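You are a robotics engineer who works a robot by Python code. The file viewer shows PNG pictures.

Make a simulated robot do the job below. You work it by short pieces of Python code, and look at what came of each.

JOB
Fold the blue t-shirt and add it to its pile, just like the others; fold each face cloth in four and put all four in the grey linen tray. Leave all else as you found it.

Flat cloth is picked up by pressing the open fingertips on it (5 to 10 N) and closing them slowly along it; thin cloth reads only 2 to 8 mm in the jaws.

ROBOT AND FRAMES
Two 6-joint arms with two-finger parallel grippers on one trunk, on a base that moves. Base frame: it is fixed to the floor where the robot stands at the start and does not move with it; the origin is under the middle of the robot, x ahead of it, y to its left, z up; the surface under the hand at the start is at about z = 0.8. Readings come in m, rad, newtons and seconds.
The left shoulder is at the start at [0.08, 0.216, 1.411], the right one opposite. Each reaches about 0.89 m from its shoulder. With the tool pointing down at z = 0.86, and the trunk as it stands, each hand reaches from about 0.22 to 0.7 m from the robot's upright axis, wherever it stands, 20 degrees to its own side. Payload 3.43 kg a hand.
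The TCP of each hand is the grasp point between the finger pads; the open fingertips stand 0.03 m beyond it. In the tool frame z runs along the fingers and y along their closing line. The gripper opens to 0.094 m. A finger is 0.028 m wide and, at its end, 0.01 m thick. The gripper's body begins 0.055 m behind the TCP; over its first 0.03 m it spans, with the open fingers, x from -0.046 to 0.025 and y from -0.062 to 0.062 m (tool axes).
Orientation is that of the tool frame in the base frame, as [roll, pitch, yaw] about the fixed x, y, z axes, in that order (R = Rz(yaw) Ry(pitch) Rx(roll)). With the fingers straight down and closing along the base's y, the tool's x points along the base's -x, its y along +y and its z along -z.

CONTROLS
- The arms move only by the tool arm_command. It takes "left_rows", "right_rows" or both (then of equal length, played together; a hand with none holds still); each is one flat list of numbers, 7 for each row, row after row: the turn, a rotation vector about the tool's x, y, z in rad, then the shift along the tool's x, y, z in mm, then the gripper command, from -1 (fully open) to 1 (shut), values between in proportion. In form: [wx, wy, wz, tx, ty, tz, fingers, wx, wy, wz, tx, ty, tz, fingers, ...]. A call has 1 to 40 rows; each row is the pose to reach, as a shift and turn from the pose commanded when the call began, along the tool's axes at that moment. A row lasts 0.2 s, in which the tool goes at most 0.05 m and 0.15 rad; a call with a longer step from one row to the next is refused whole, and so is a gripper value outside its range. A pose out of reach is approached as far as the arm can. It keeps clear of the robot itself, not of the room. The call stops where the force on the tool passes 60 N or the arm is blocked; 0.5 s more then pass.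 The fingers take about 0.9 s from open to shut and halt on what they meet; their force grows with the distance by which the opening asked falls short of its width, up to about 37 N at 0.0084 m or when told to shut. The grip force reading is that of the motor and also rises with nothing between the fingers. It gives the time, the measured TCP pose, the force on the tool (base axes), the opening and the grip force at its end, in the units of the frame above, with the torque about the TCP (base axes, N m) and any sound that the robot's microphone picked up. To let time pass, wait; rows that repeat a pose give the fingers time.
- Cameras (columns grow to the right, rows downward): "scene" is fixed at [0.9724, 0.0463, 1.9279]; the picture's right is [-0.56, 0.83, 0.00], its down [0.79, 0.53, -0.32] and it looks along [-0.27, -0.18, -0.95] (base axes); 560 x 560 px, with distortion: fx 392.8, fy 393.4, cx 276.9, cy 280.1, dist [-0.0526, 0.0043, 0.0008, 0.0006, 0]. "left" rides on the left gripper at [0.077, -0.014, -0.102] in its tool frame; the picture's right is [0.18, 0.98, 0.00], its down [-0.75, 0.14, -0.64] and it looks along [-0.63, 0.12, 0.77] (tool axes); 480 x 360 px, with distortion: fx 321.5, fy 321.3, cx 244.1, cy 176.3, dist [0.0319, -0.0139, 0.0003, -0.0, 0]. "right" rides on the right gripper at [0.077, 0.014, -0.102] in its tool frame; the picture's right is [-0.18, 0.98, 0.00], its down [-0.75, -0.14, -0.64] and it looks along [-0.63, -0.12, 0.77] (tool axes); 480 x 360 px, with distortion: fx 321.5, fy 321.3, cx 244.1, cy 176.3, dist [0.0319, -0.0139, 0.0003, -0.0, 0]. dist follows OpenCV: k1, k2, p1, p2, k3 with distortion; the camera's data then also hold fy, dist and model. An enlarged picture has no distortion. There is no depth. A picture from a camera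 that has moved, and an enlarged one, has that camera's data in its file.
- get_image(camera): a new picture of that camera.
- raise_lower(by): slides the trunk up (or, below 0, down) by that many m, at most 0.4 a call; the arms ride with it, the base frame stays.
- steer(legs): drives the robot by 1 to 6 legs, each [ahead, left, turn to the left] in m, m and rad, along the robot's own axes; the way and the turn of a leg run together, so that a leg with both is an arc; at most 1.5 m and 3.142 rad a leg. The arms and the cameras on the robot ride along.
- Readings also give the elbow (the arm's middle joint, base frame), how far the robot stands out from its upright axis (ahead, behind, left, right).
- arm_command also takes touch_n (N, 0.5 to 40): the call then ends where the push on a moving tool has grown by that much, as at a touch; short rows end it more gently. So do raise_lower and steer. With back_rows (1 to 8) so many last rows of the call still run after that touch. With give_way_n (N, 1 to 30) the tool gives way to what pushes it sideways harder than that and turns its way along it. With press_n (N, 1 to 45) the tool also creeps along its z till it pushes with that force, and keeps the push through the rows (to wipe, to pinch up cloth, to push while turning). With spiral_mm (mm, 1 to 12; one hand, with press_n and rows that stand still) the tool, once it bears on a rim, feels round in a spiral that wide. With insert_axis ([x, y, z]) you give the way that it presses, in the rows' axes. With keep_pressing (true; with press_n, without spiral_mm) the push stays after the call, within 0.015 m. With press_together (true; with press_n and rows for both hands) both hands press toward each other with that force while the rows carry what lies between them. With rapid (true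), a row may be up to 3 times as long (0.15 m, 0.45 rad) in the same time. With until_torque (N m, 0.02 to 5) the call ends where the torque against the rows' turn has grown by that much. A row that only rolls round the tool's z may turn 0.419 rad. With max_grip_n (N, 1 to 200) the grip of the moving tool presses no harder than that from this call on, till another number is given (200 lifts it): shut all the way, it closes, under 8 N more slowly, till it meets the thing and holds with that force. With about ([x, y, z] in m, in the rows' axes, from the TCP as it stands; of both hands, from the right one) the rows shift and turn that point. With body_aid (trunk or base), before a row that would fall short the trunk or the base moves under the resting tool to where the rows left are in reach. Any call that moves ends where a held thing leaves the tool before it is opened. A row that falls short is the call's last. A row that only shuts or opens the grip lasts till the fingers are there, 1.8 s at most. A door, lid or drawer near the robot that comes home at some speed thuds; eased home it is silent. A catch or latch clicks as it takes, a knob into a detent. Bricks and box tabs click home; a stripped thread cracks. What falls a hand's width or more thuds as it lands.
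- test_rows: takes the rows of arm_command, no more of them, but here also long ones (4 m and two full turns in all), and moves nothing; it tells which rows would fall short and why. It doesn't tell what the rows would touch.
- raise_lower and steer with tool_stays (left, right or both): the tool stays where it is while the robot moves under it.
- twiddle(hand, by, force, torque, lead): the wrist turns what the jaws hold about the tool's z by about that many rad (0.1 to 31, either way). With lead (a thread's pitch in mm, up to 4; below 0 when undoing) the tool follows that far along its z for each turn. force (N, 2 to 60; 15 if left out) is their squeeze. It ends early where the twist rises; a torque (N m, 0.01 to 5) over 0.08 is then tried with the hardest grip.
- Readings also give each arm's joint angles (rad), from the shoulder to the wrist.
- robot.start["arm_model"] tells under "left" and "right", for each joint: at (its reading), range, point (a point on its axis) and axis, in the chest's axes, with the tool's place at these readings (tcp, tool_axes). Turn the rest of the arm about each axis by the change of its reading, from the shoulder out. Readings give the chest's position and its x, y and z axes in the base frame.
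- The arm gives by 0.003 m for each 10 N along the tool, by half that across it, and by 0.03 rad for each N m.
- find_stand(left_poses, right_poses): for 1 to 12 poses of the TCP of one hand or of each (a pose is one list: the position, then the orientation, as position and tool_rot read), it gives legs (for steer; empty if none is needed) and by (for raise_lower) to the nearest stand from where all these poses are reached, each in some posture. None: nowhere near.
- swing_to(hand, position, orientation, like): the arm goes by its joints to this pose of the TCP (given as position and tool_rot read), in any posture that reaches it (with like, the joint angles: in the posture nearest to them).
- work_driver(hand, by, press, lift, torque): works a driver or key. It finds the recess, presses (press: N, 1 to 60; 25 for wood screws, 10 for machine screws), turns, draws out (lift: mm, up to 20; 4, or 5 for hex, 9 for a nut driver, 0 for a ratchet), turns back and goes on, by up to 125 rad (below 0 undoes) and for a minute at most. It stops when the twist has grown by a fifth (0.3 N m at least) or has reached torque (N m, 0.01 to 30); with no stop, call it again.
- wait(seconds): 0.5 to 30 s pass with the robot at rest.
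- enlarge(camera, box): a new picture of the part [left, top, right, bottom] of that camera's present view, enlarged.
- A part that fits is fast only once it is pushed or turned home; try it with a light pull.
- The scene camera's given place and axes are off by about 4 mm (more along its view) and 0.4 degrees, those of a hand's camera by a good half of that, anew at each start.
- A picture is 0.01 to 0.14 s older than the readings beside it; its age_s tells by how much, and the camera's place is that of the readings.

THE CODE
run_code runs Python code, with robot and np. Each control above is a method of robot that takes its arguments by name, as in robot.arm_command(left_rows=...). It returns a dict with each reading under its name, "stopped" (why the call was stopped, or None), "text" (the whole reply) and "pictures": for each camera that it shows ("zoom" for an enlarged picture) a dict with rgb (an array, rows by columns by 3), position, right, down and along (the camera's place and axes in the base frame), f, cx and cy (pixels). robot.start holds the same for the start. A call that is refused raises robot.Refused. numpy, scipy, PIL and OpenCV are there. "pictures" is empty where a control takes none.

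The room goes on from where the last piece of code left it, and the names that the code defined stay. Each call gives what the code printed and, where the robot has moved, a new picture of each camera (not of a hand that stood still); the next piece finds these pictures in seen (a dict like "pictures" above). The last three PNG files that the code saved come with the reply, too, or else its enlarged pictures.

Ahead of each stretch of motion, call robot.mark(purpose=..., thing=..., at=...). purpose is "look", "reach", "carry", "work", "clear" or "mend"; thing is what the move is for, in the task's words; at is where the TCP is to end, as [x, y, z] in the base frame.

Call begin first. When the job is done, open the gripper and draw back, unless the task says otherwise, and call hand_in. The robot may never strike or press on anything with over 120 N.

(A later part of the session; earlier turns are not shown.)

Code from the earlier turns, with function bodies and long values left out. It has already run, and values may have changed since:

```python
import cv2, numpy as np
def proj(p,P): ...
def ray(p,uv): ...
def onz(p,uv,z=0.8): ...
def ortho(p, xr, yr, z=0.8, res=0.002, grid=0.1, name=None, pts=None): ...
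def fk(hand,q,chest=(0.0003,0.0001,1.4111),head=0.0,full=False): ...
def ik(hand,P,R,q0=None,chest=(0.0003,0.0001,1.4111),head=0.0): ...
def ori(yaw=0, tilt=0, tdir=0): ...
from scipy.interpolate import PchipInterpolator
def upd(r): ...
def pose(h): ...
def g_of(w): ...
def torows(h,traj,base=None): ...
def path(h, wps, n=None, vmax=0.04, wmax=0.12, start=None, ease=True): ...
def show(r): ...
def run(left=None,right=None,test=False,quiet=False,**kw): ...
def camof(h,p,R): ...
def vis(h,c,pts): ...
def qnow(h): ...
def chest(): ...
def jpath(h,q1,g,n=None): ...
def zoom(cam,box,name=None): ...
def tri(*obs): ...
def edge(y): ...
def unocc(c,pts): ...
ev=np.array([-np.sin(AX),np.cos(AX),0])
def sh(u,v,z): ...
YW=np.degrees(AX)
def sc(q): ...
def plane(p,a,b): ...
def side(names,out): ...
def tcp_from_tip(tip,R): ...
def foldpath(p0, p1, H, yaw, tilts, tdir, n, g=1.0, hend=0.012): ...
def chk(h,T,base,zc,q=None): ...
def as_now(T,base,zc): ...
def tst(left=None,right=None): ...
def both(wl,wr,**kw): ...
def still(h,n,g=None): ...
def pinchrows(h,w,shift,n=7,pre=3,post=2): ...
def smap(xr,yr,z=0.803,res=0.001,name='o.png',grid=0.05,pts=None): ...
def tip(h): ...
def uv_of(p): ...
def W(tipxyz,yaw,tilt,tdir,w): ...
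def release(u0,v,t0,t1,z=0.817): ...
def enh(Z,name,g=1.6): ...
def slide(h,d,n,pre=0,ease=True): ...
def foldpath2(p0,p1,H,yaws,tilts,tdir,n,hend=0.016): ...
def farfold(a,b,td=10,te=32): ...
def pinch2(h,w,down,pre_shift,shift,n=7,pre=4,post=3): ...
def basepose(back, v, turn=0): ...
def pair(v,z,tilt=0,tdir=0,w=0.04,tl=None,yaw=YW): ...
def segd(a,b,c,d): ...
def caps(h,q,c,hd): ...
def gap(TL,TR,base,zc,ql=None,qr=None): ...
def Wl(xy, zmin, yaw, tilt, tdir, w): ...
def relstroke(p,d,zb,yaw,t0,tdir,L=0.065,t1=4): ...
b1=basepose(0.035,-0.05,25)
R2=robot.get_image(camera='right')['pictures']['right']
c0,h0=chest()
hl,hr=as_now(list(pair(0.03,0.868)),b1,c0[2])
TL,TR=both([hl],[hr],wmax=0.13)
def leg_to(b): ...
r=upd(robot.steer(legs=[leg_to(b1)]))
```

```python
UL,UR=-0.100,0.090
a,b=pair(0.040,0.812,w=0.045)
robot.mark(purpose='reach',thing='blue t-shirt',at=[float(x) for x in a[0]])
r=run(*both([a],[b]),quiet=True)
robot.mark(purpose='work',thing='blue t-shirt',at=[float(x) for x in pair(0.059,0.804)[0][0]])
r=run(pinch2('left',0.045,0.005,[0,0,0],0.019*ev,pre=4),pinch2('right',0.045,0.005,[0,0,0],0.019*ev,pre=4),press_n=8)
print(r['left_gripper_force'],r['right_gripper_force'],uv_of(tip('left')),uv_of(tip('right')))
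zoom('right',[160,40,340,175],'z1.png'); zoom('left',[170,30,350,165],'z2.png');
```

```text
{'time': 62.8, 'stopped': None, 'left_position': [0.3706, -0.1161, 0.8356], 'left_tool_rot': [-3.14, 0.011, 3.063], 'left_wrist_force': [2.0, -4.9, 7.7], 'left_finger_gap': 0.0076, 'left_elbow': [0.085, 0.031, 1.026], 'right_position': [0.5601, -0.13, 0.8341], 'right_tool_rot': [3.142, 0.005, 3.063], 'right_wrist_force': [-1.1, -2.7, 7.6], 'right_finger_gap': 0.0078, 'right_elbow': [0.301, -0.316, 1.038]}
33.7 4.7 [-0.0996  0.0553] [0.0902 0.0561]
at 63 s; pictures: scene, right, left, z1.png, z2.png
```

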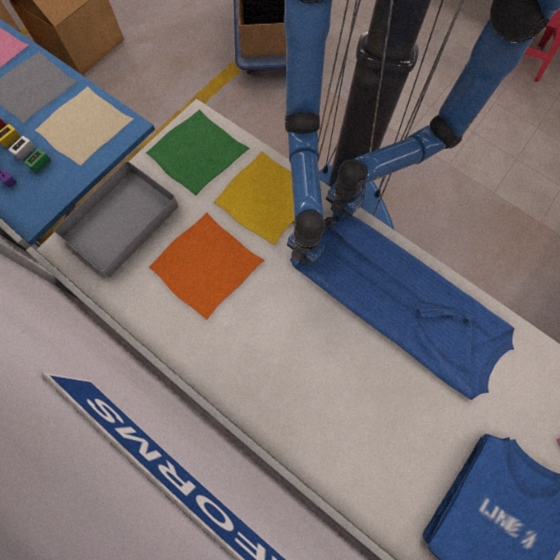

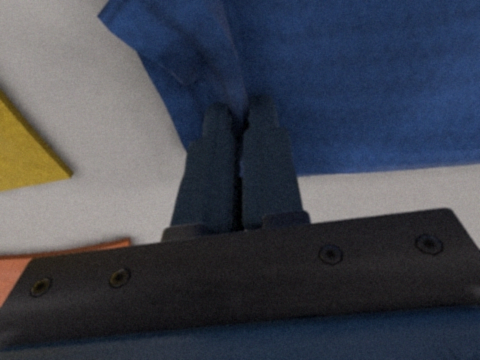

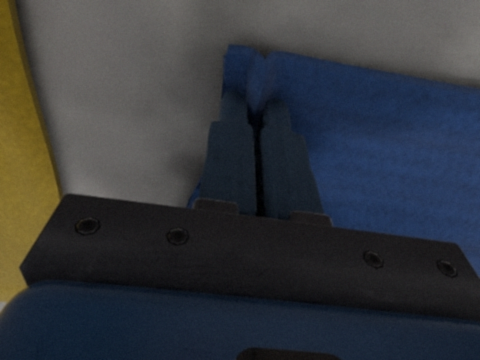

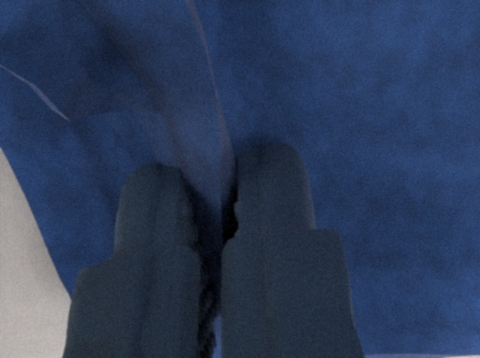

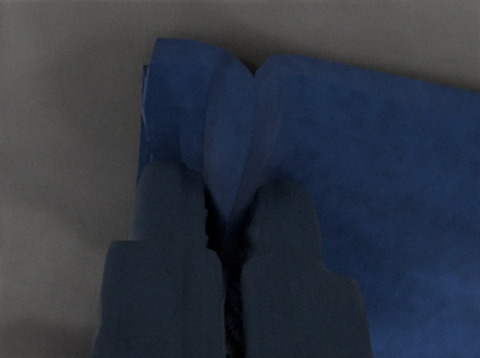

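```python
def pairpath(keys,n,w=0.0,ease=0.4):
    # keys: rows of (v,z,tilt,tdir)
    K=np.array(keys,float); s=np.r_[0,np.cumsum(np.hypot(np.diff(K[:,0]),np.diff(K[:,1])))]; f=PchipInterpolator(s/s[-1],K)
    u=np.arange(1,n+1)/n; u=np.clip(u-ease*np.sin(2*np.pi*u)/(2*np.pi),0,1)
    P=[pair(k[0],k[1],k[2],k[3],w) for k in f(u)]; return [x[0] for x in P],[x[1] for x in P]
TL,TR=pairpath([(0.056,0.805,0,YW+30),(0.072,0.85,3,YW+30),(0.105,0.905,9,YW+30),(0.147,0.945,14,YW+30)],8)
print(tst(TL,TR))
robot.mark(purpose='work',thing='blue t-shirt',at=[float(x) for x in pair(0.63,0.825)[0][0]])
r=run(TL,TR); print(r['left_gripper_force'],r['right_gripper_force'])
Z=smap((0.25,0.8),(-0.3,0.6))
```

```text
every row is in reach
{'time': 65.5, 'stopped': None, 'left_position': [0.3724, -0.0259, 0.9706], 'left_tool_rot': [3.016, 0.201, 3.051], 'left_wrist_force': [1.4, -2.6, -2.1], 'left_finger_gap': 0.0074, 'left_elbow': [0.058, 0.041, 1.027], 'right_position': [0.5606, -0.0403, 0.9695], 'right_tool_rot': [3.014, 0.208, 3.051], 'right_wrist_force': [0.4, 0.8, -1.4], 'right_finger_gap': 0.0043, 'right_elbow': [0.313, -0.278, 1.048]}
33.9 37.1
at 66 s; pictures: scene, right, left, o.png
```

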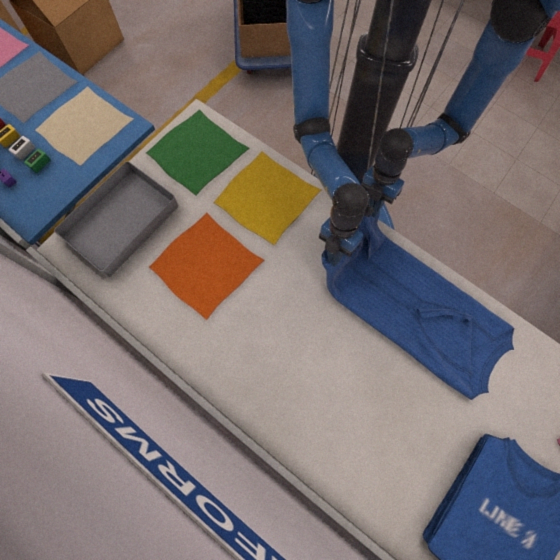

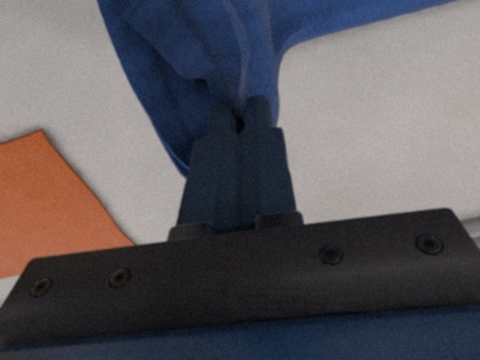

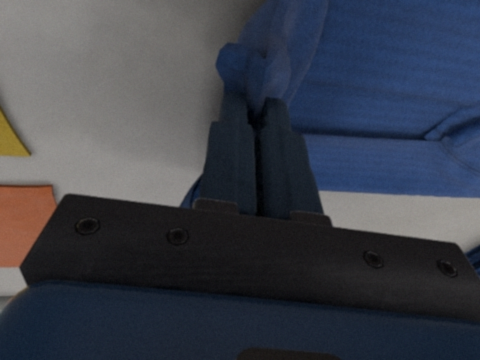

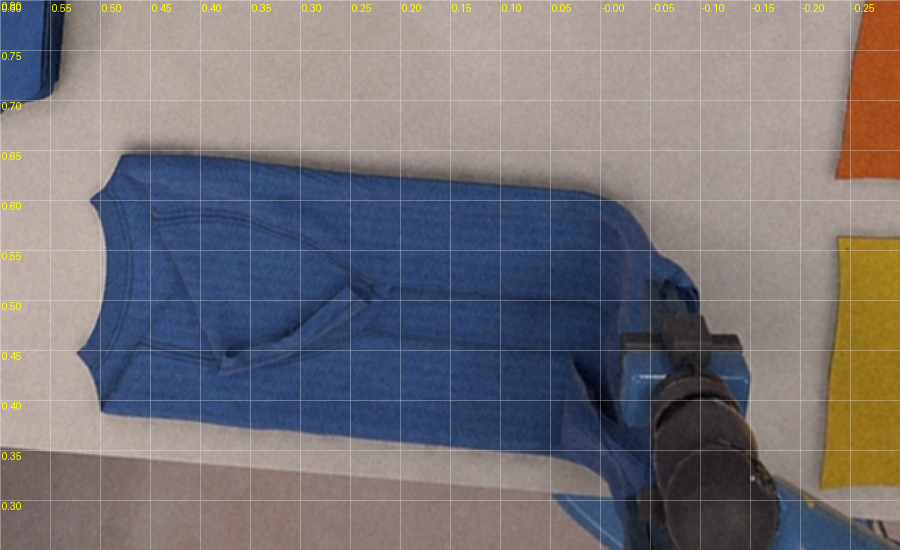

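```python
enh(zoom('scene',[305,200,425,320]),'z1.png'); enh(zoom('right',[70,0,350,210]),'z2.png',1.7); enh(zoom('left',[160,0,400,180]),'z3.png',2)
```

```text
at 66 s; pictures: z1.png, z2.png, z3.png
```

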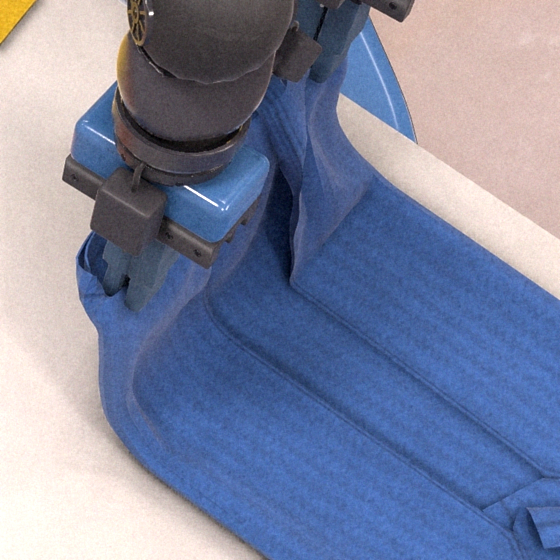

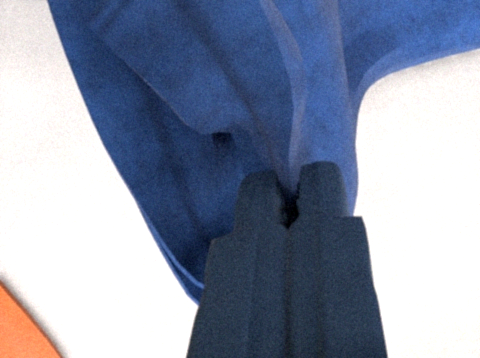

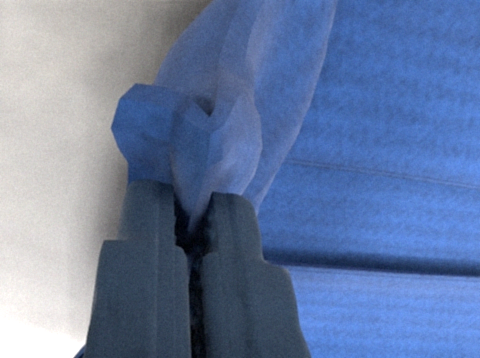

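```python
c0,h0=chest()
tgt=c0[:2]+0.385*ev[:2]
r=upd(robot.steer(legs=[leg_to((tgt[0],tgt[1],h0))])); show(r); print(chest(),uv_of(tip('left')),uv_of(tip('right')))
Z=smap((0.25,0.8),(-0.1,0.6))
```

```text
{'time': 68.6, 'stopped': None, 'left_position': [0.4032, 0.3575, 0.9703], 'left_tool_rot': [3.018, 0.201, 3.051], 'left_wrist_force': [3.3, 0.2, -1.3], 'left_finger_gap': 0.0074, 'left_elbow': [0.089, 0.425, 1.0269], 'right_position': [0.5916, 0.3427, 0.9692], 'right_tool_rot': [3.014, 0.208, 3.051], 'right_wrist_force': [0.2, 0.7, -3.0], 'right_finger_gap': 0.0043, 'right_elbow': [0.343, 0.105, 1.048]}
(array([0.1073, 0.1894, 1.3903]), 0.35426456188697103) [-0.0981  0.5337] [0.0911 0.5336]
at 69 s; pictures: scene, right, left, o.png
```

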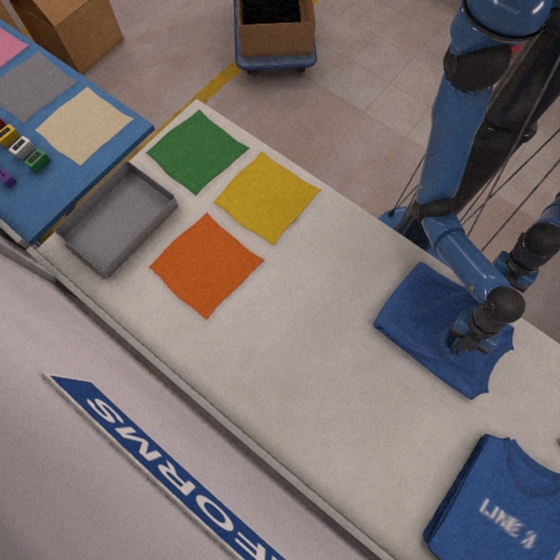

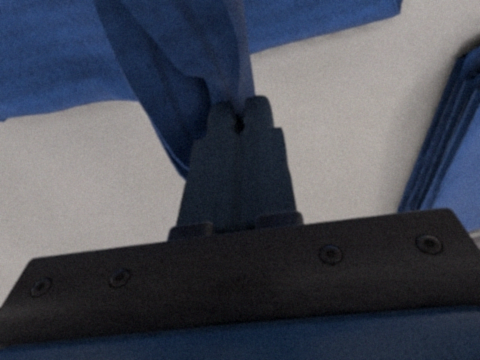

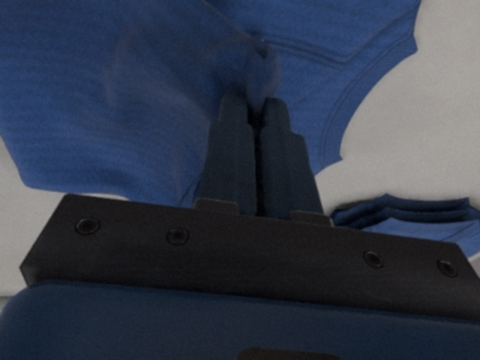

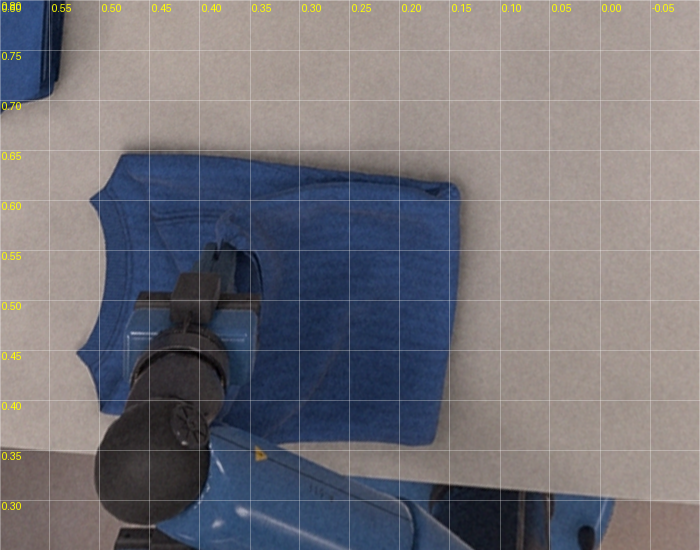

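```python
print('L',[uv_of(onz(seen['left'],q,0.804)) for q in [(417,50),(341,159),(355,110),(420,5),(312,178),(22,186)]])
print('R',[uv_of(onz(seen['right'],q,0.806)) for q in [(400,13),(255,52),(100,101),(5,118)]])
print('scene',[uv_of(q) for q in [(0.447,0.523),(0.601,0.511),(0.646,0.478),(0.388,0.5)]])
```

```text
L [array([-0.0748,  0.7049]), array([0.0738, 0.7008]), array([-0.0032,  0.6811]), array([-0.1103,  0.6827]), array([0.1148, 0.6778]), array([0.159 , 0.3221])]
R [array([0.1359, 0.6778]), array([0.1374, 0.5558]), array([0.1471, 0.4153]), array([0.1414, 0.3339])]
scene [array([-0.0732,  0.6984]), array([0.0813, 0.6984]), array([0.1287, 0.6689]), array([-0.1302,  0.6709])]
at 69 s; pictures: none, as the robot has not moved
```

```python
UL,UR=-0.097,0.094
TL,TR=pairpath([(0.534,0.945,14,YW+30),(0.578,0.905,7,YW+30),(0.612,0.86,0,YW+30),(0.628,0.824,0,YW+30)],9)
print(tst(TL,TR))
r=run(TL,TR)
Z=smap((0.3,0.7),(0.1,0.6),res=0.0007)
enh(zoom('scene',[440,300,530,400]),'z1.png'); enh(zoom('right',[70,0,390,240]),'z2.png',1.7)
```

```text
every row is in reach
{'time': 71.0, 'stopped': None, 'left_position': [0.4179, 0.4541, 0.8552], 'left_tool_rot': [3.14, -0.002, 3.063], 'left_wrist_force': [1.7, -2.7, 1.1], 'left_finger_gap': 0.0076, 'left_elbow': [0.102, 0.418, 1.026], 'right_position': [0.608, 0.4387, 0.8547], 'right_tool_rot': [3.14, 0.0, 3.061], 'right_wrist_force': [1.7, 1.5, -0.1], 'right_finger_gap': 0.0043, 'right_elbow': [0.407, 0.195, 1.113]}
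at 71 s; pictures: scene, right, left, o.png, z1.png, z2.png
```

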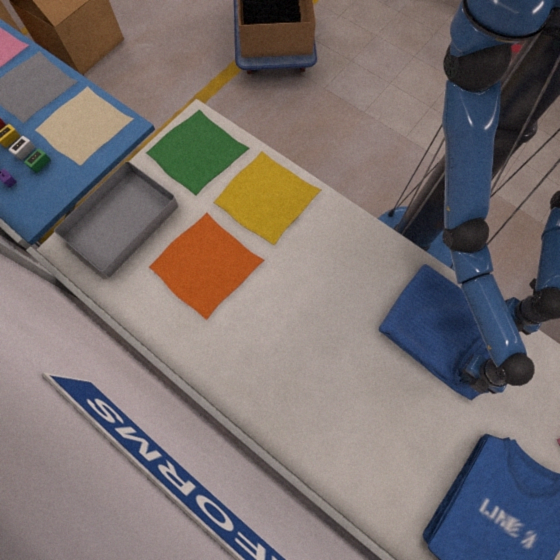

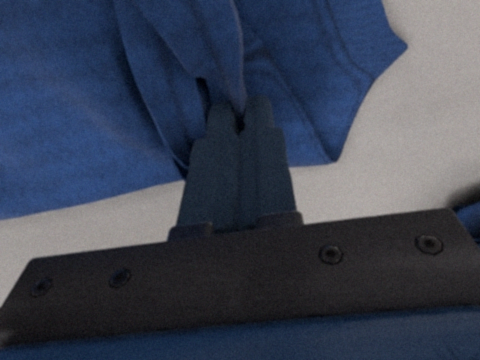

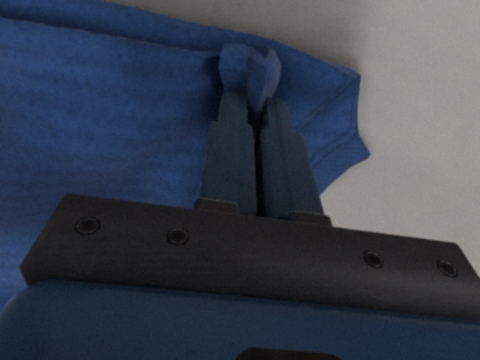

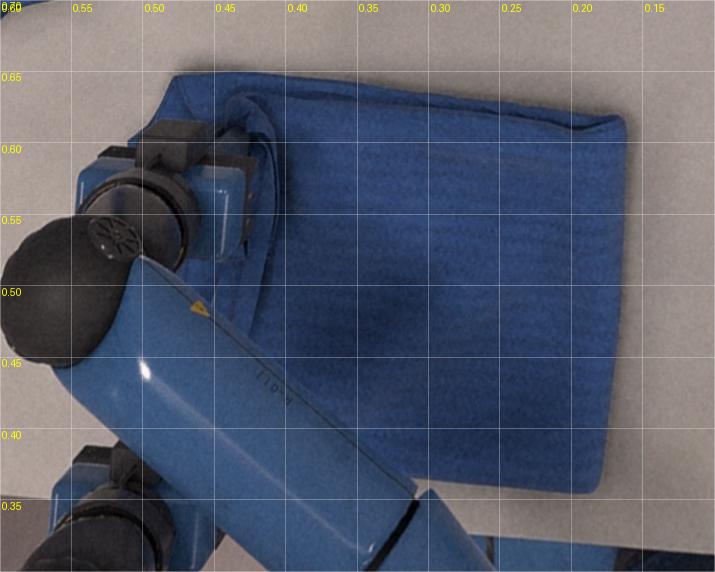

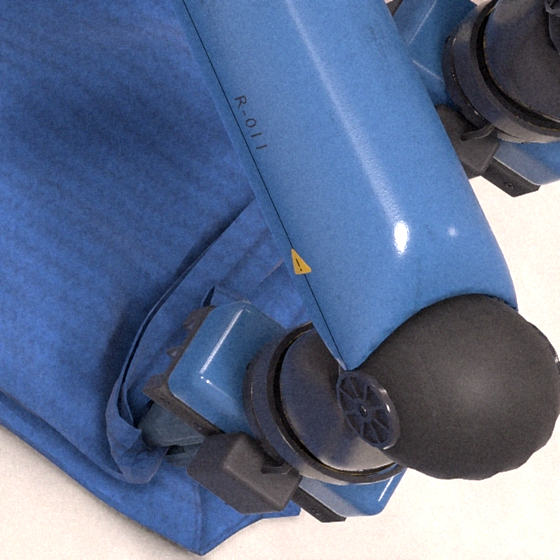

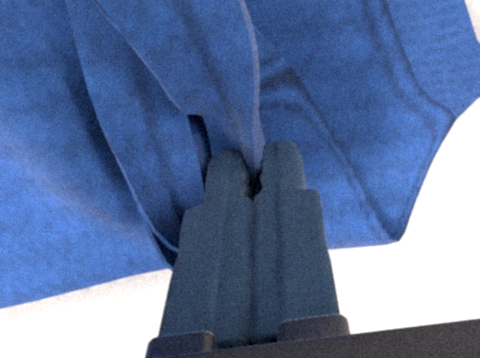

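```python
def prow(rows):
    P=[pair(v,z,t,YW+90,w) for v,z,t,w in rows]; return [x[0] for x in P],[x[1] for x in P]
TL,TR=prow([(0.633,0.822,0,0.016),(0.642,0.82,0,0.03),(0.652,0.819,0,0.03),(0.664,0.819,0,0.03),(0.668,0.835,0,0.03),(0.655,0.862,0,0.028),(0.625,0.872,0,0.024),(0.59,0.87,0,0.02),(0.565,0.864,0,0.02)])
print(tst(TL,TR))
robot.mark(purpose='clear',thing='blue t-shirt',at=[float(x) for x in TL[-1][0]])
r=run(TL,TR)
Z=smap((0.3,0.7),(0.1,0.6),res=0.0007)
enh(zoom('right',[160,0,480,240]),'z2.png',1.7); enh(zoom('left',[160,0,480,240]),'z1.png',2)
```

```text
every row is in reach
{'time': 73.5, 'stopped': None, 'left_position': [0.4125, 0.3915, 0.8933], 'left_tool_rot': [3.14, 0.0, 3.063], 'left_wrist_force': [0.9, 0.8, 0.6], 'left_finger_gap': 0.0204, 'left_elbow': [0.102, 0.419, 1.026], 'right_position': [0.6034, 0.3769, 0.8943], 'right_tool_rot': [3.138, 0.002, 3.07], 'right_wrist_force': [1.7, 0.4, -0.1], 'right_finger_gap': 0.02, 'right_elbow': [0.383, 0.146, 1.075]}
at 74 s; pictures: scene, right, left, o.png, z2.png, z1.png
```

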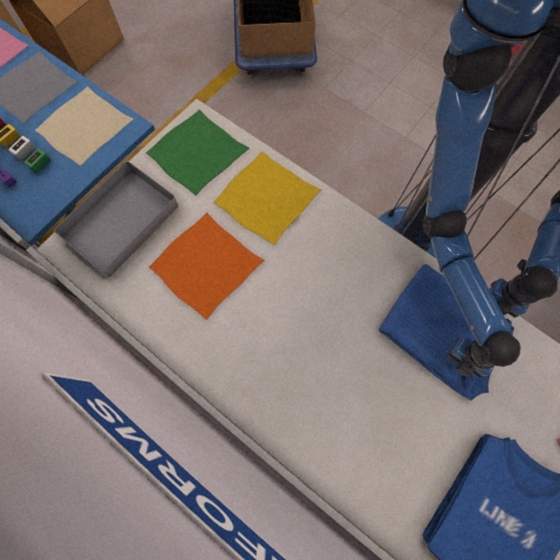

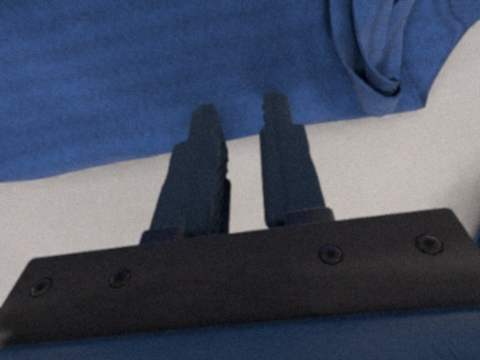

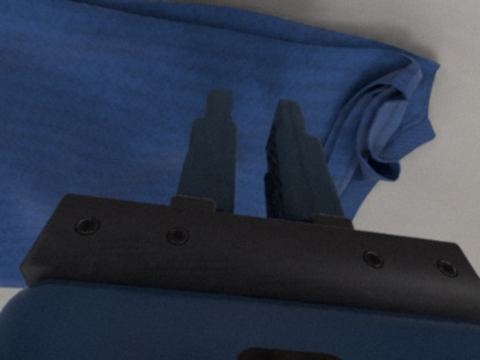

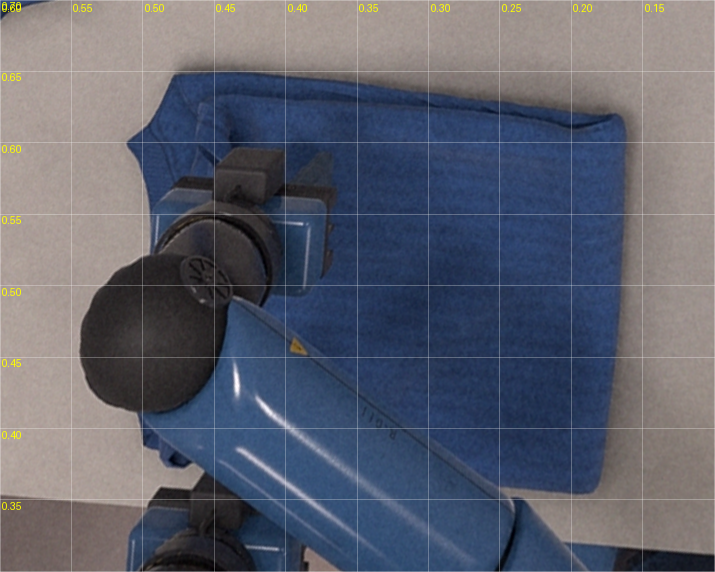

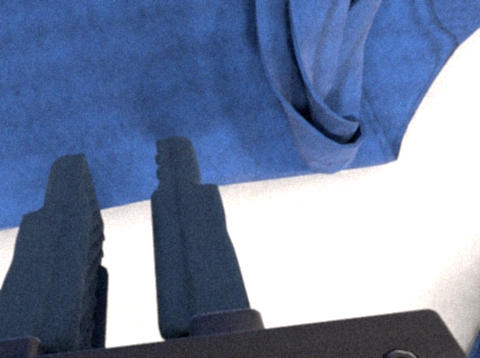

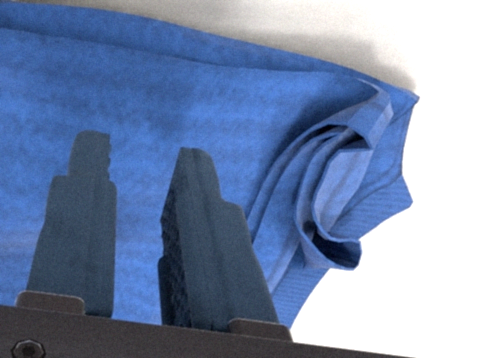

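```python
TL,TR=prow([(0.572,0.842,0,0.02),(0.59,0.824,0,0.02),(0.61,0.819,0,0.02),(0.63,0.817,0,0.02),(0.65,0.8155,0,0.02),(0.668,0.8145,0,0.02),(0.684,0.8145,0,0.02),(0.692,0.816,2,0.02),(0.692,0.835,2,0.02),(0.675,0.858,0,0.04),(0.655,0.866,0,0.06)])
print(tst(TL,TR))
robot.mark(purpose='work',thing='blue t-shirt',at=[float(x) for x in TL[-1][0]])
r=run(TL,TR)
Z=smap((0.3,0.7),(0.1,0.6),res=0.0007)
enh(zoom('right',[100,0,420,240]),'z2.png',1.7); enh(zoom('left',[100,0,420,240]),'z1.png',2)
```

```text
right hand would fall short: row 7, 8 (row 7: the arm is stretched; short by 0.009 m and 0.0 rad; another posture of the arm reaches the last pose; with body_aid the robot looks for a place from which the rows are in reach)
{'time': 75.7, 'stopped': None, 'left_position': [0.4223, 0.5103, 0.8444], 'left_tool_rot': [-3.14, 0.0, 3.063], 'left_wrist_force': [1.9, -3.3, -0.9], 'left_finger_gap': 0.0204, 'left_elbow': [0.116, 0.421, 1.026], 'right_position': [0.612, 0.4872, 0.8441], 'right_tool_rot': [-3.138, 0.0, 3.058], 'right_wrist_force': [1.7, -1.0, 0.0], 'right_finger_gap': 0.02, 'right_elbow': [0.449, 0.271, 1.219]}
at 76 s; pictures: scene, right, left, o.png, z2.png, z1.png
```

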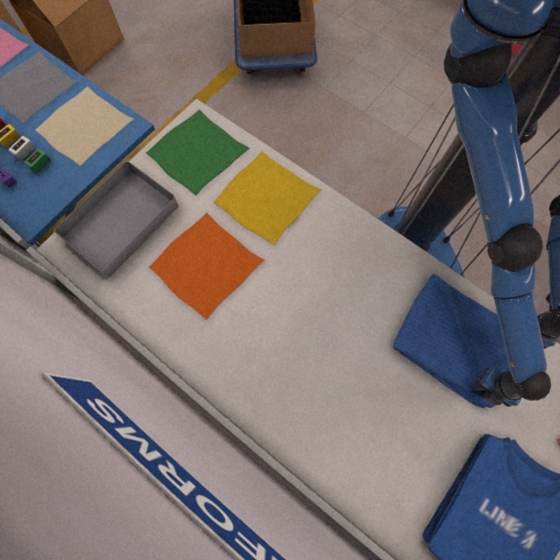

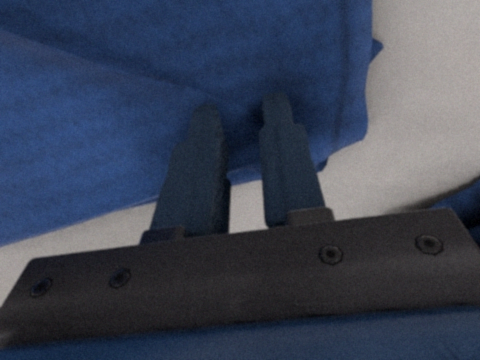

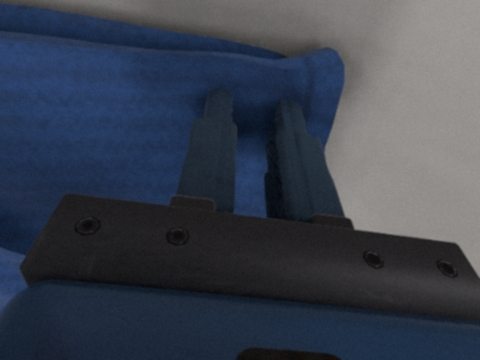

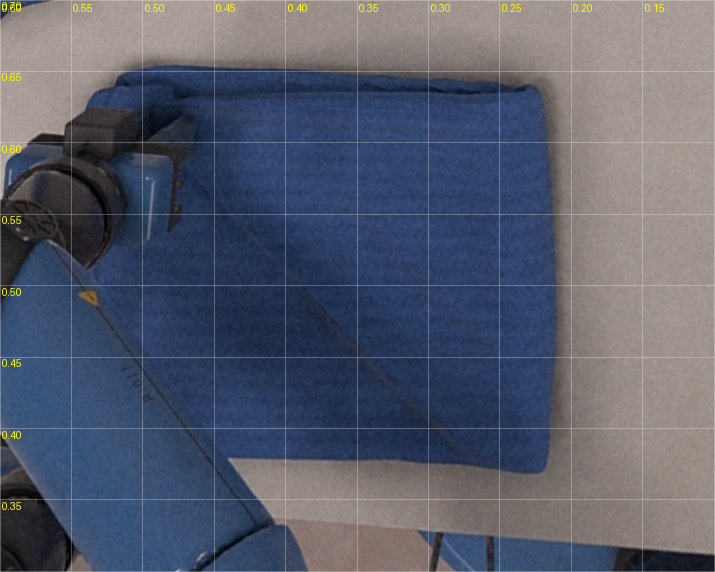

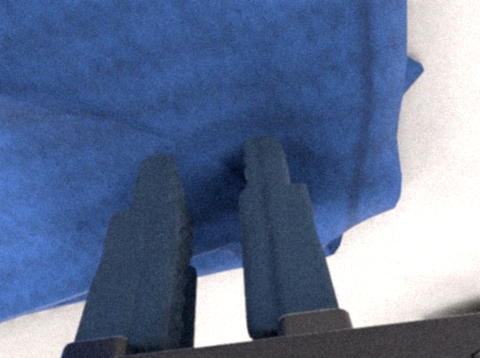

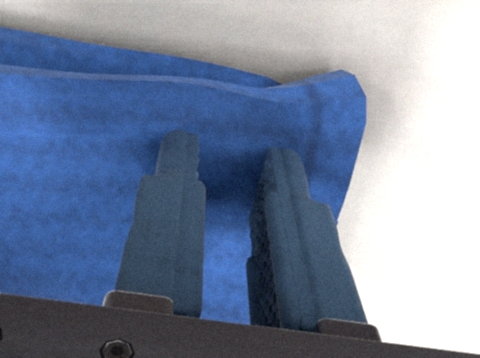

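```python
def go(left=None,right=None,**kw):
    t=tst(left,right)
    if not t.startswith('every'): print('NOT RUN:',t); raise SystemExit
    return run(left,right,**kw)
pl,Rl=pose('left'); pr,Rr=pose('right')
TL=[(pl+[0,0,dz]+dv*ev,Rl,g_of(w)) for dz,dv,w in [(0.012,0,0.02),(0.035,-0.004,0.035),(0.055,-0.012,0.055),(0.066,-0.02,0.07)]]
TR=[(pr+[0,0,dz]+dv*ev,Rr,g_of(w)) for dz,dv,w in [(0.012,0,0.02),(0.035,-0.004,0.035),(0.055,-0.012,0.055),(0.066,-0.02,0.07)]]
robot.mark(purpose='clear',thing='blue t-shirt',at=[float(x) for x in TL[-1][0]])
r=go(TL,TR)
Z=smap((0.3,0.7),(0.1,0.6),res=0.0007)
enh(zoom('right',[100,0,420,240]),'z2.png',1.7); enh(zoom('left',[100,0,420,240]),'z1.png',2)
```

```text
{'time': 77.8, 'stopped': None, 'left_position': [0.4204, 0.4907, 0.9109], 'left_tool_rot': [-3.142, 0.003, 3.063], 'left_wrist_force': [3.4, -1.3, -0.2], 'left_finger_gap': 0.0697, 'left_elbow': [0.121, 0.421, 1.026], 'right_position': [0.6097, 0.4667, 0.9094], 'right_tool_rot': [-3.14, 0.0, 3.061], 'right_wrist_force': [1.9, 0.1, -1.7], 'right_finger_gap': 0.0701, 'right_elbow': [0.414, 0.215, 1.13]}
at 78 s; pictures: scene, right, left, o.png, z2.png, z1.png
```

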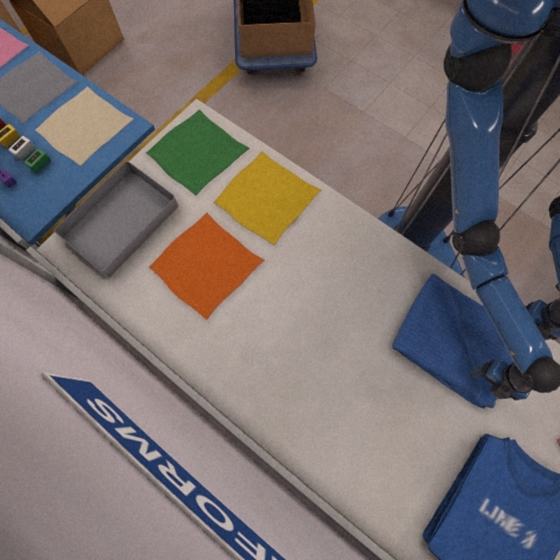

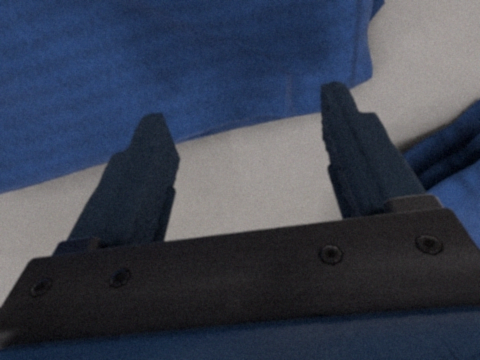

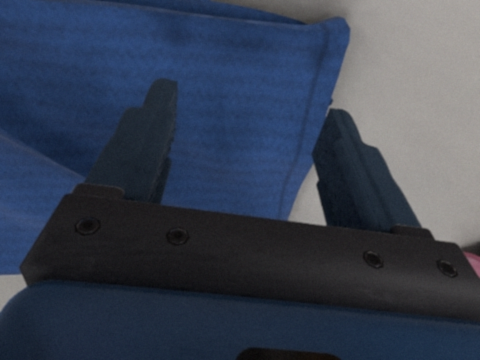

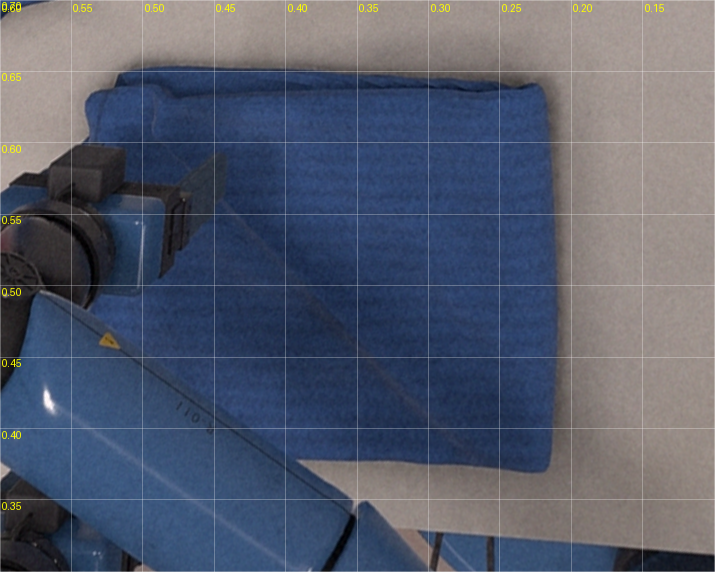

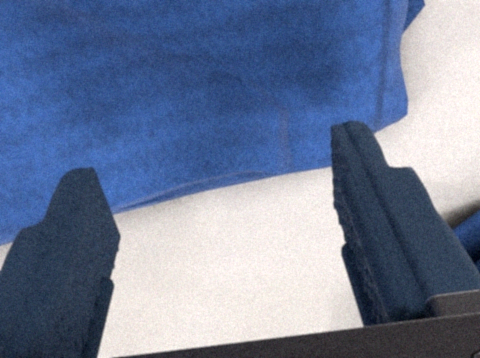

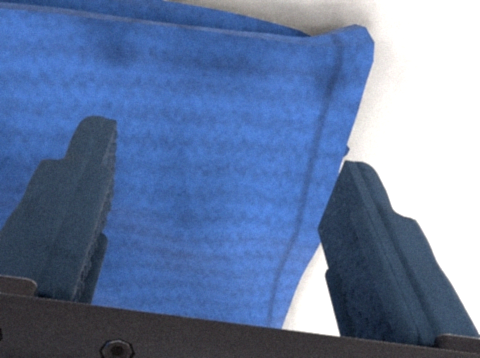

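```python
RR=seen['right'];LL=seen['left']
print('R hem',[uv_of(onz(RR,q,0.81)) for q in [(372,76),(368,35),(372,2)]],'tip',uv_of(onz(RR,(383,2),0.803)),'side',[uv_of(onz(RR,q,0.812)) for q in [(300,116),(200,137),(5,192)]])
print('L hem',[uv_of(onz(LL,q,0.81)) for q in [(349,28),(340,70),(328,110),(308,172),(288,218)]],'tip',uv_of(onz(LL,(332,101),0.803)),'side',[uv_of(onz(LL,q,0.815)) for q in [(335,17),(300,24),(130,12)]],uv_of(onz(LL,(215,2),0.805)))
print([uv_of(q) for q in [(0.635,0.222),(0.37,0.219),(0.5,0.211),(0.653,0.49),(0.378,0.44),(0.645,0.518),(0.635,0.54)]])
# pile, from the scene camera at its true height
ZS=zoom('scene',[400,400,560,560]); ortho(ZS,(0.62,1.12),(0.45,0.9),z=0.855,res=0.0007,grid=0.05,name='o.png')
```

```text
R hem [array([0.1147, 0.7341]), array([0.0884, 0.7301]), array([0.071 , 0.7313])] tip [0.0741 0.7396] side [array([0.1337, 0.6865]), array([0.1373, 0.6133]), array([0.1597, 0.4396])]
L hem [array([-0.1295,  0.7208]), array([-0.1046,  0.7251]), array([-0.076 ,  0.7276]), array([-0.0194,  0.7313]), array([0.037 , 0.7301])] tip [-0.0799  0.7306] side [array([-0.1347,  0.709 ]), array([-0.1277,  0.6906]), array([-0.1161,  0.5954])] [-0.1278  0.641 ]
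[array([0.1375, 0.4129]), array([-0.1265,  0.3894]), array([0.0038, 0.3915]), array([0.1348, 0.6814]), array([-0.1355,  0.6104]), array([0.1246, 0.7087]), array([0.113 , 0.7299])]
at 78 s; pictures: o.png
```

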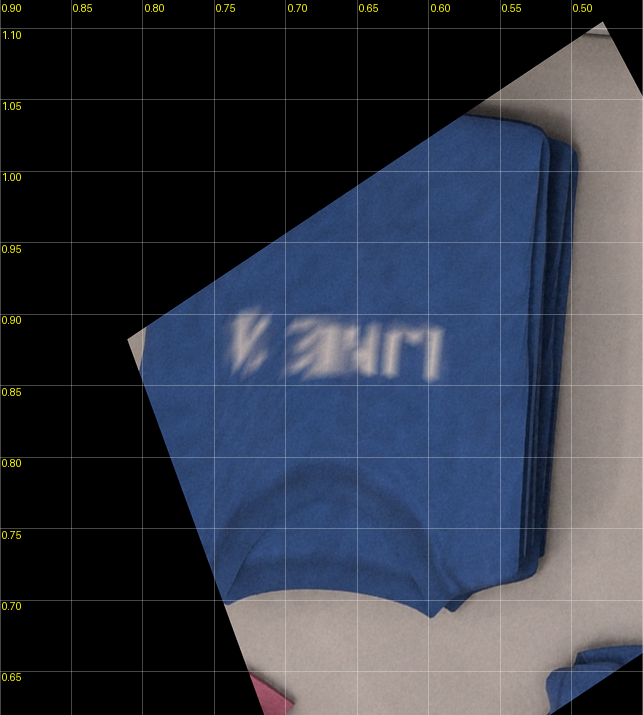

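```python
PY=YW+2.0   # packet yaw
pu=np.array([np.cos(np.radians(PY)),np.sin(np.radians(PY)),0]); pv=np.array([-pu[1],pu[0],0])
def scoop(inner,out,yaw,w0,dzs,ws,amax=16):
    # inner: tip corner of the inner finger; out: unit vector toward the outer finger, which is dzs lower
    T=[]; td=np.degrees(np.arctan2(-out[1],-out[0]))
    for w,wc in ws:
        a=min(np.degrees(np.arcsin(min(dzs/(w+0.005),1))),amax); R=ori(yaw,a,td)
        yh=out*np.cos(np.radians(a))-np.array([0,0,np.sin(np.radians(a))])
        T.append((tcp_from_tip(np.array(inner)+yh*w/2,R),R,g_of(wc)))
    return T
ws=[(0.075,0.075)]*4+[(w,w) for w in np.linspace(0.075,0.019,9)[1:]]+[(0.016,0.011),(0.016,0.0)]+[(0.016,0.0)]*3
inL=sh(-0.091,0.662,0.8125); inR=sh(0.088,0.670,0.8125)
SL=scoop(inL,pv,PY,0.075,0.011,ws); SR=scoop(inR,pv,PY,0.075,0.011,ws)
c0,h0=chest(); b3=(c0[0]+0.115*ev[0],c0[1]+0.115*ev[1],h0)
print(chk('left',SL,b3,1.39),chk('right',SR,b3,1.39),gap(SL,SR,b3,1.39).min()); print(tst(as_now(SL,b3,1.39),as_now(SR,b3,1.39)))
```

```text
{'err': np.float64(0.0), 'elbow_z': np.float64(1.026), 'qmin': array([-0.28, -0.12,  1.82,  0.14, -1.75, -0.11]), 'qmax': array([-0.24, -0.11,  1.85,  0.28, -1.75, -0.08])} {'err': np.float64(0.0), 'elbow_z': np.float64(1.11), 'qmin': array([-0.55,  0.59,  0.77, -0.17, -1.67,  0.94]), 'qmax': array([-0.54,  0.64,  0.88, -0.08, -1.58,  0.95])} 0.026
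every row is in reach
at 78 s; pictures: scene
```

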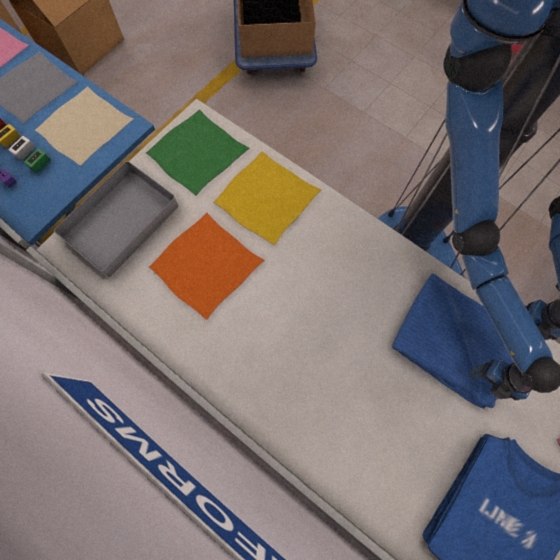

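```python
robot.mark(purpose='reach',thing='folded blue t-shirt',at=[float(x) for x in SL[0][0]])
r=upd(robot.steer(legs=[leg_to(b3)],tool_stays='both')); print(r['stopped'],chest())
up=np.array([0,0,1.0])
TL,TR=both([(SL[0][0]+0.03*up,SL[0][1],SL[0][2]),(SL[0][0]+0.005*up,SL[0][1],SL[0][2])],[(SR[0][0]+0.03*up,SR[0][1],SR[0][2]),(SR[0][0]+0.005*up,SR[0][1],SR[0][2])],vmax=0.03)
r=go(TL,TR)
enh(zoom('right',[100,0,420,240]),'z2.png',1.7); enh(zoom('left',[100,0,420,240]),'z1.png',2)
```

```text
None (array([0.1159, 0.3056, 1.3902]), 0.3541707682602465)
{'time': 82.2, 'stopped': None, 'left_position': [0.428, 0.5288, 0.8423], 'left_tool_rot': [-3.007, -0.002, 3.096], 'left_wrist_force': [1.0, -1.2, 1.7], 'left_finger_gap': 0.0748, 'left_elbow': [0.111, 0.534, 1.026], 'right_position': [0.6071, 0.5229, 0.8421], 'right_tool_rot': [-3.004, -0.002, 3.098], 'right_wrist_force': [0.3, 0.1, -0.5], 'right_finger_gap': 0.0742, 'right_elbow': [0.41, 0.308, 1.107]}
at 82 s; pictures: scene, right, left, z2.png, z1.png
```

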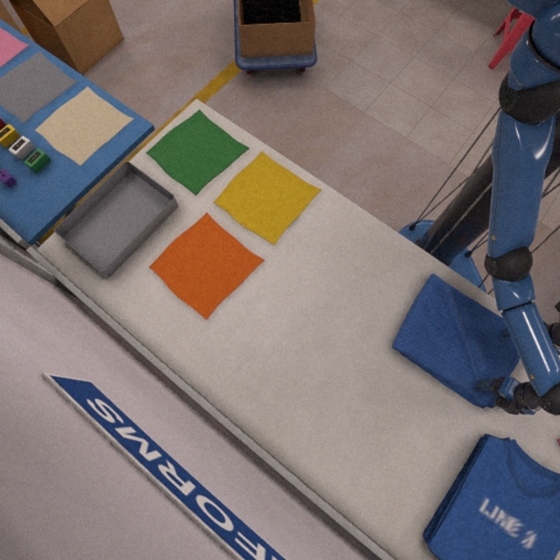

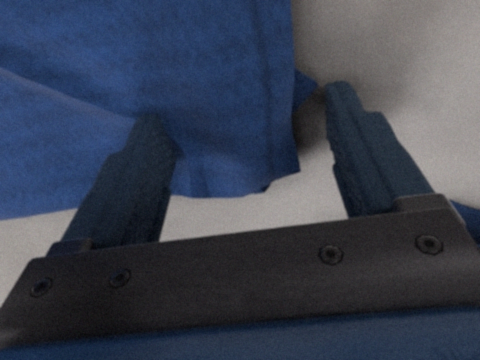

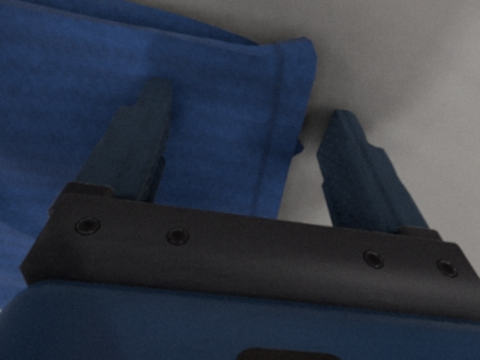

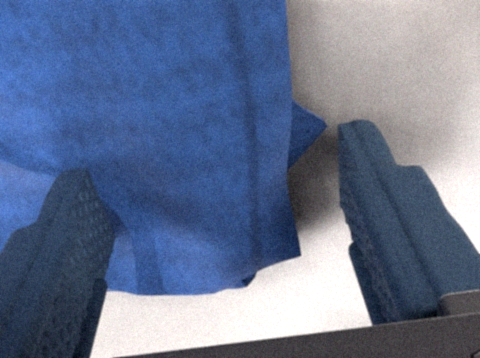

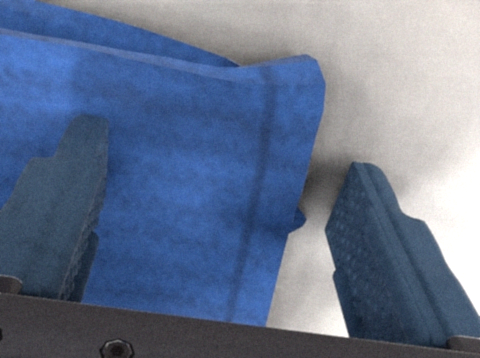

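```python
robot.mark(purpose='work',thing='folded blue t-shirt',at=[float(x) for x in SL[-1][0]])
r=go(SL,SR,press_n=8); print(r['left_gripper_force'],r['right_gripper_force'],uv_of(tip('left')),uv_of(tip('right')),tip('left')[2],tip('right')[2])
enh(zoom('right',[100,0,420,240]),'z2.png',1.7); enh(zoom('left',[100,0,420,240]),'z1.png',2); enh(zoom('scene',[440,310,560,430]),'z3.png')
```

```text
{'time': 86.4, 'stopped': None, 'left_position': [0.4268, 0.5026, 0.8347], 'left_tool_rot': [-2.861, 0.005, 3.105], 'left_wrist_force': [1.1, 1.6, 8.1], 'left_finger_gap': 0.0076, 'left_elbow': [0.11, 0.534, 1.026], 'right_position': [0.6054, 0.4981, 0.8377], 'right_tool_rot': [-2.861, 0.009, 3.101], 'right_wrist_force': [0.8, 2.7, 7.8], 'right_finger_gap': 0.0095, 'right_elbow': [0.4131, 0.314, 1.112]}
27.0 37.1 [-0.0912  0.6682] [0.0872 0.6776] 0.805873615742353 0.8088744228840719
at 87 s; pictures: scene, right, left, z2.png, z1.png, z3.png
```

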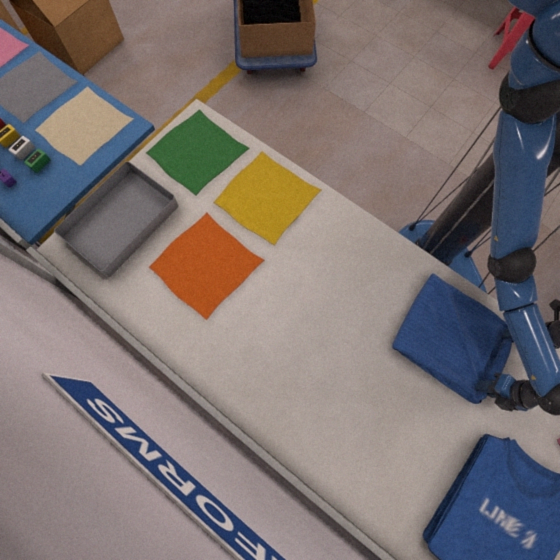

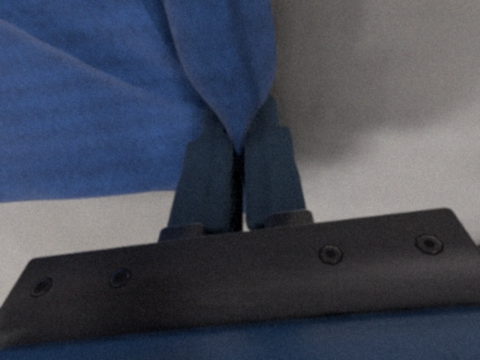

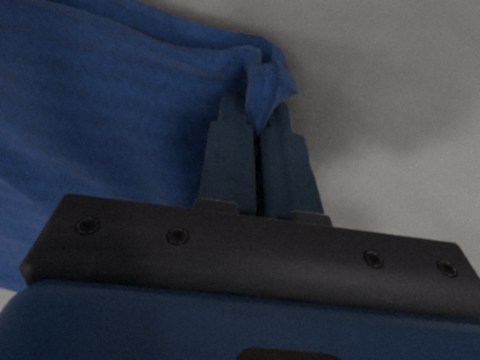

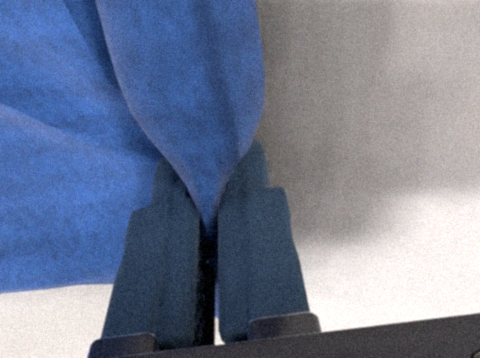

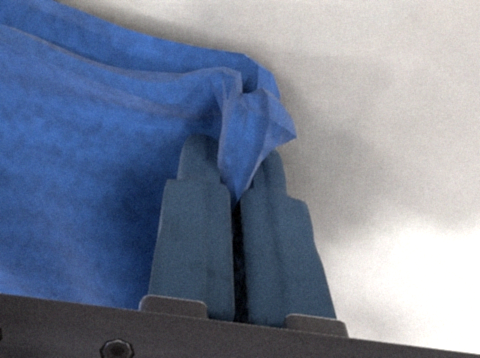

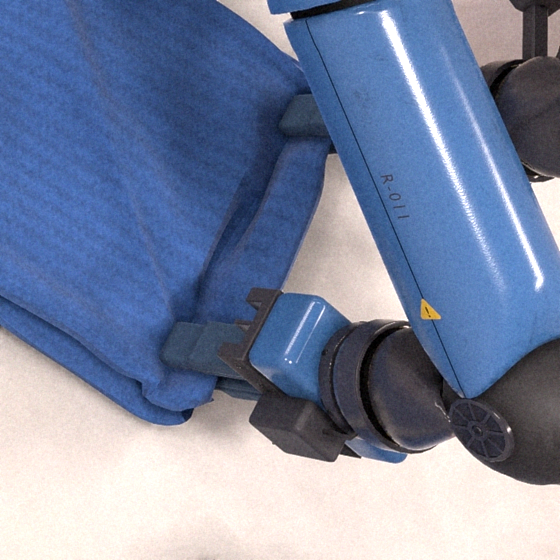

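```python
def lift(h,keys,n):
    t0=tip(h); wp=[W(t0+np.array(d),yaw,t,td,0) for d,yaw,t,td in keys]; return path(h,wp,n=n)
keys=[(-0.008*pv+0.035*up,PY,9,PY-90),(-0.03*pv+0.08*up,PY,3,PY-90)]
TL=lift('left',keys,6);TR=lift('right',keys,6)
robot.mark(purpose='carry',thing='folded blue t-shirt',at=[0.75,0.75,0.9])
r=go(TL,TR); print(r['left_gripper_force'],r['right_gripper_force'])
enh(zoom('right',[100,0,420,240]),'z2.png',1.7); enh(zoom('left',[100,0,420,240]),'z1.png',2); enh(zoom('scene',[430,300,550,420]),'z3.png')
```

```text
{'time': 88.7, 'stopped': None, 'left_position': [0.4259, 0.4656, 0.9131], 'left_tool_rot': [-3.086, -0.007, 3.101], 'left_wrist_force': [0.9, 0.7, 0.3], 'left_finger_gap': 0.0071, 'left_elbow': [0.127, 0.533, 1.026], 'right_position': [0.6049, 0.4597, 0.9148], 'right_tool_rot': [-3.088, -0.005, 3.1], 'right_wrist_force': [2.0, 0.7, -2.7], 'right_finger_gap': 0.009, 'right_elbow': [0.383, 0.248, 1.067]}
25.7 34.9
at 89 s; pictures: scene, right, left, z2.png, z1.png, z3.png
```

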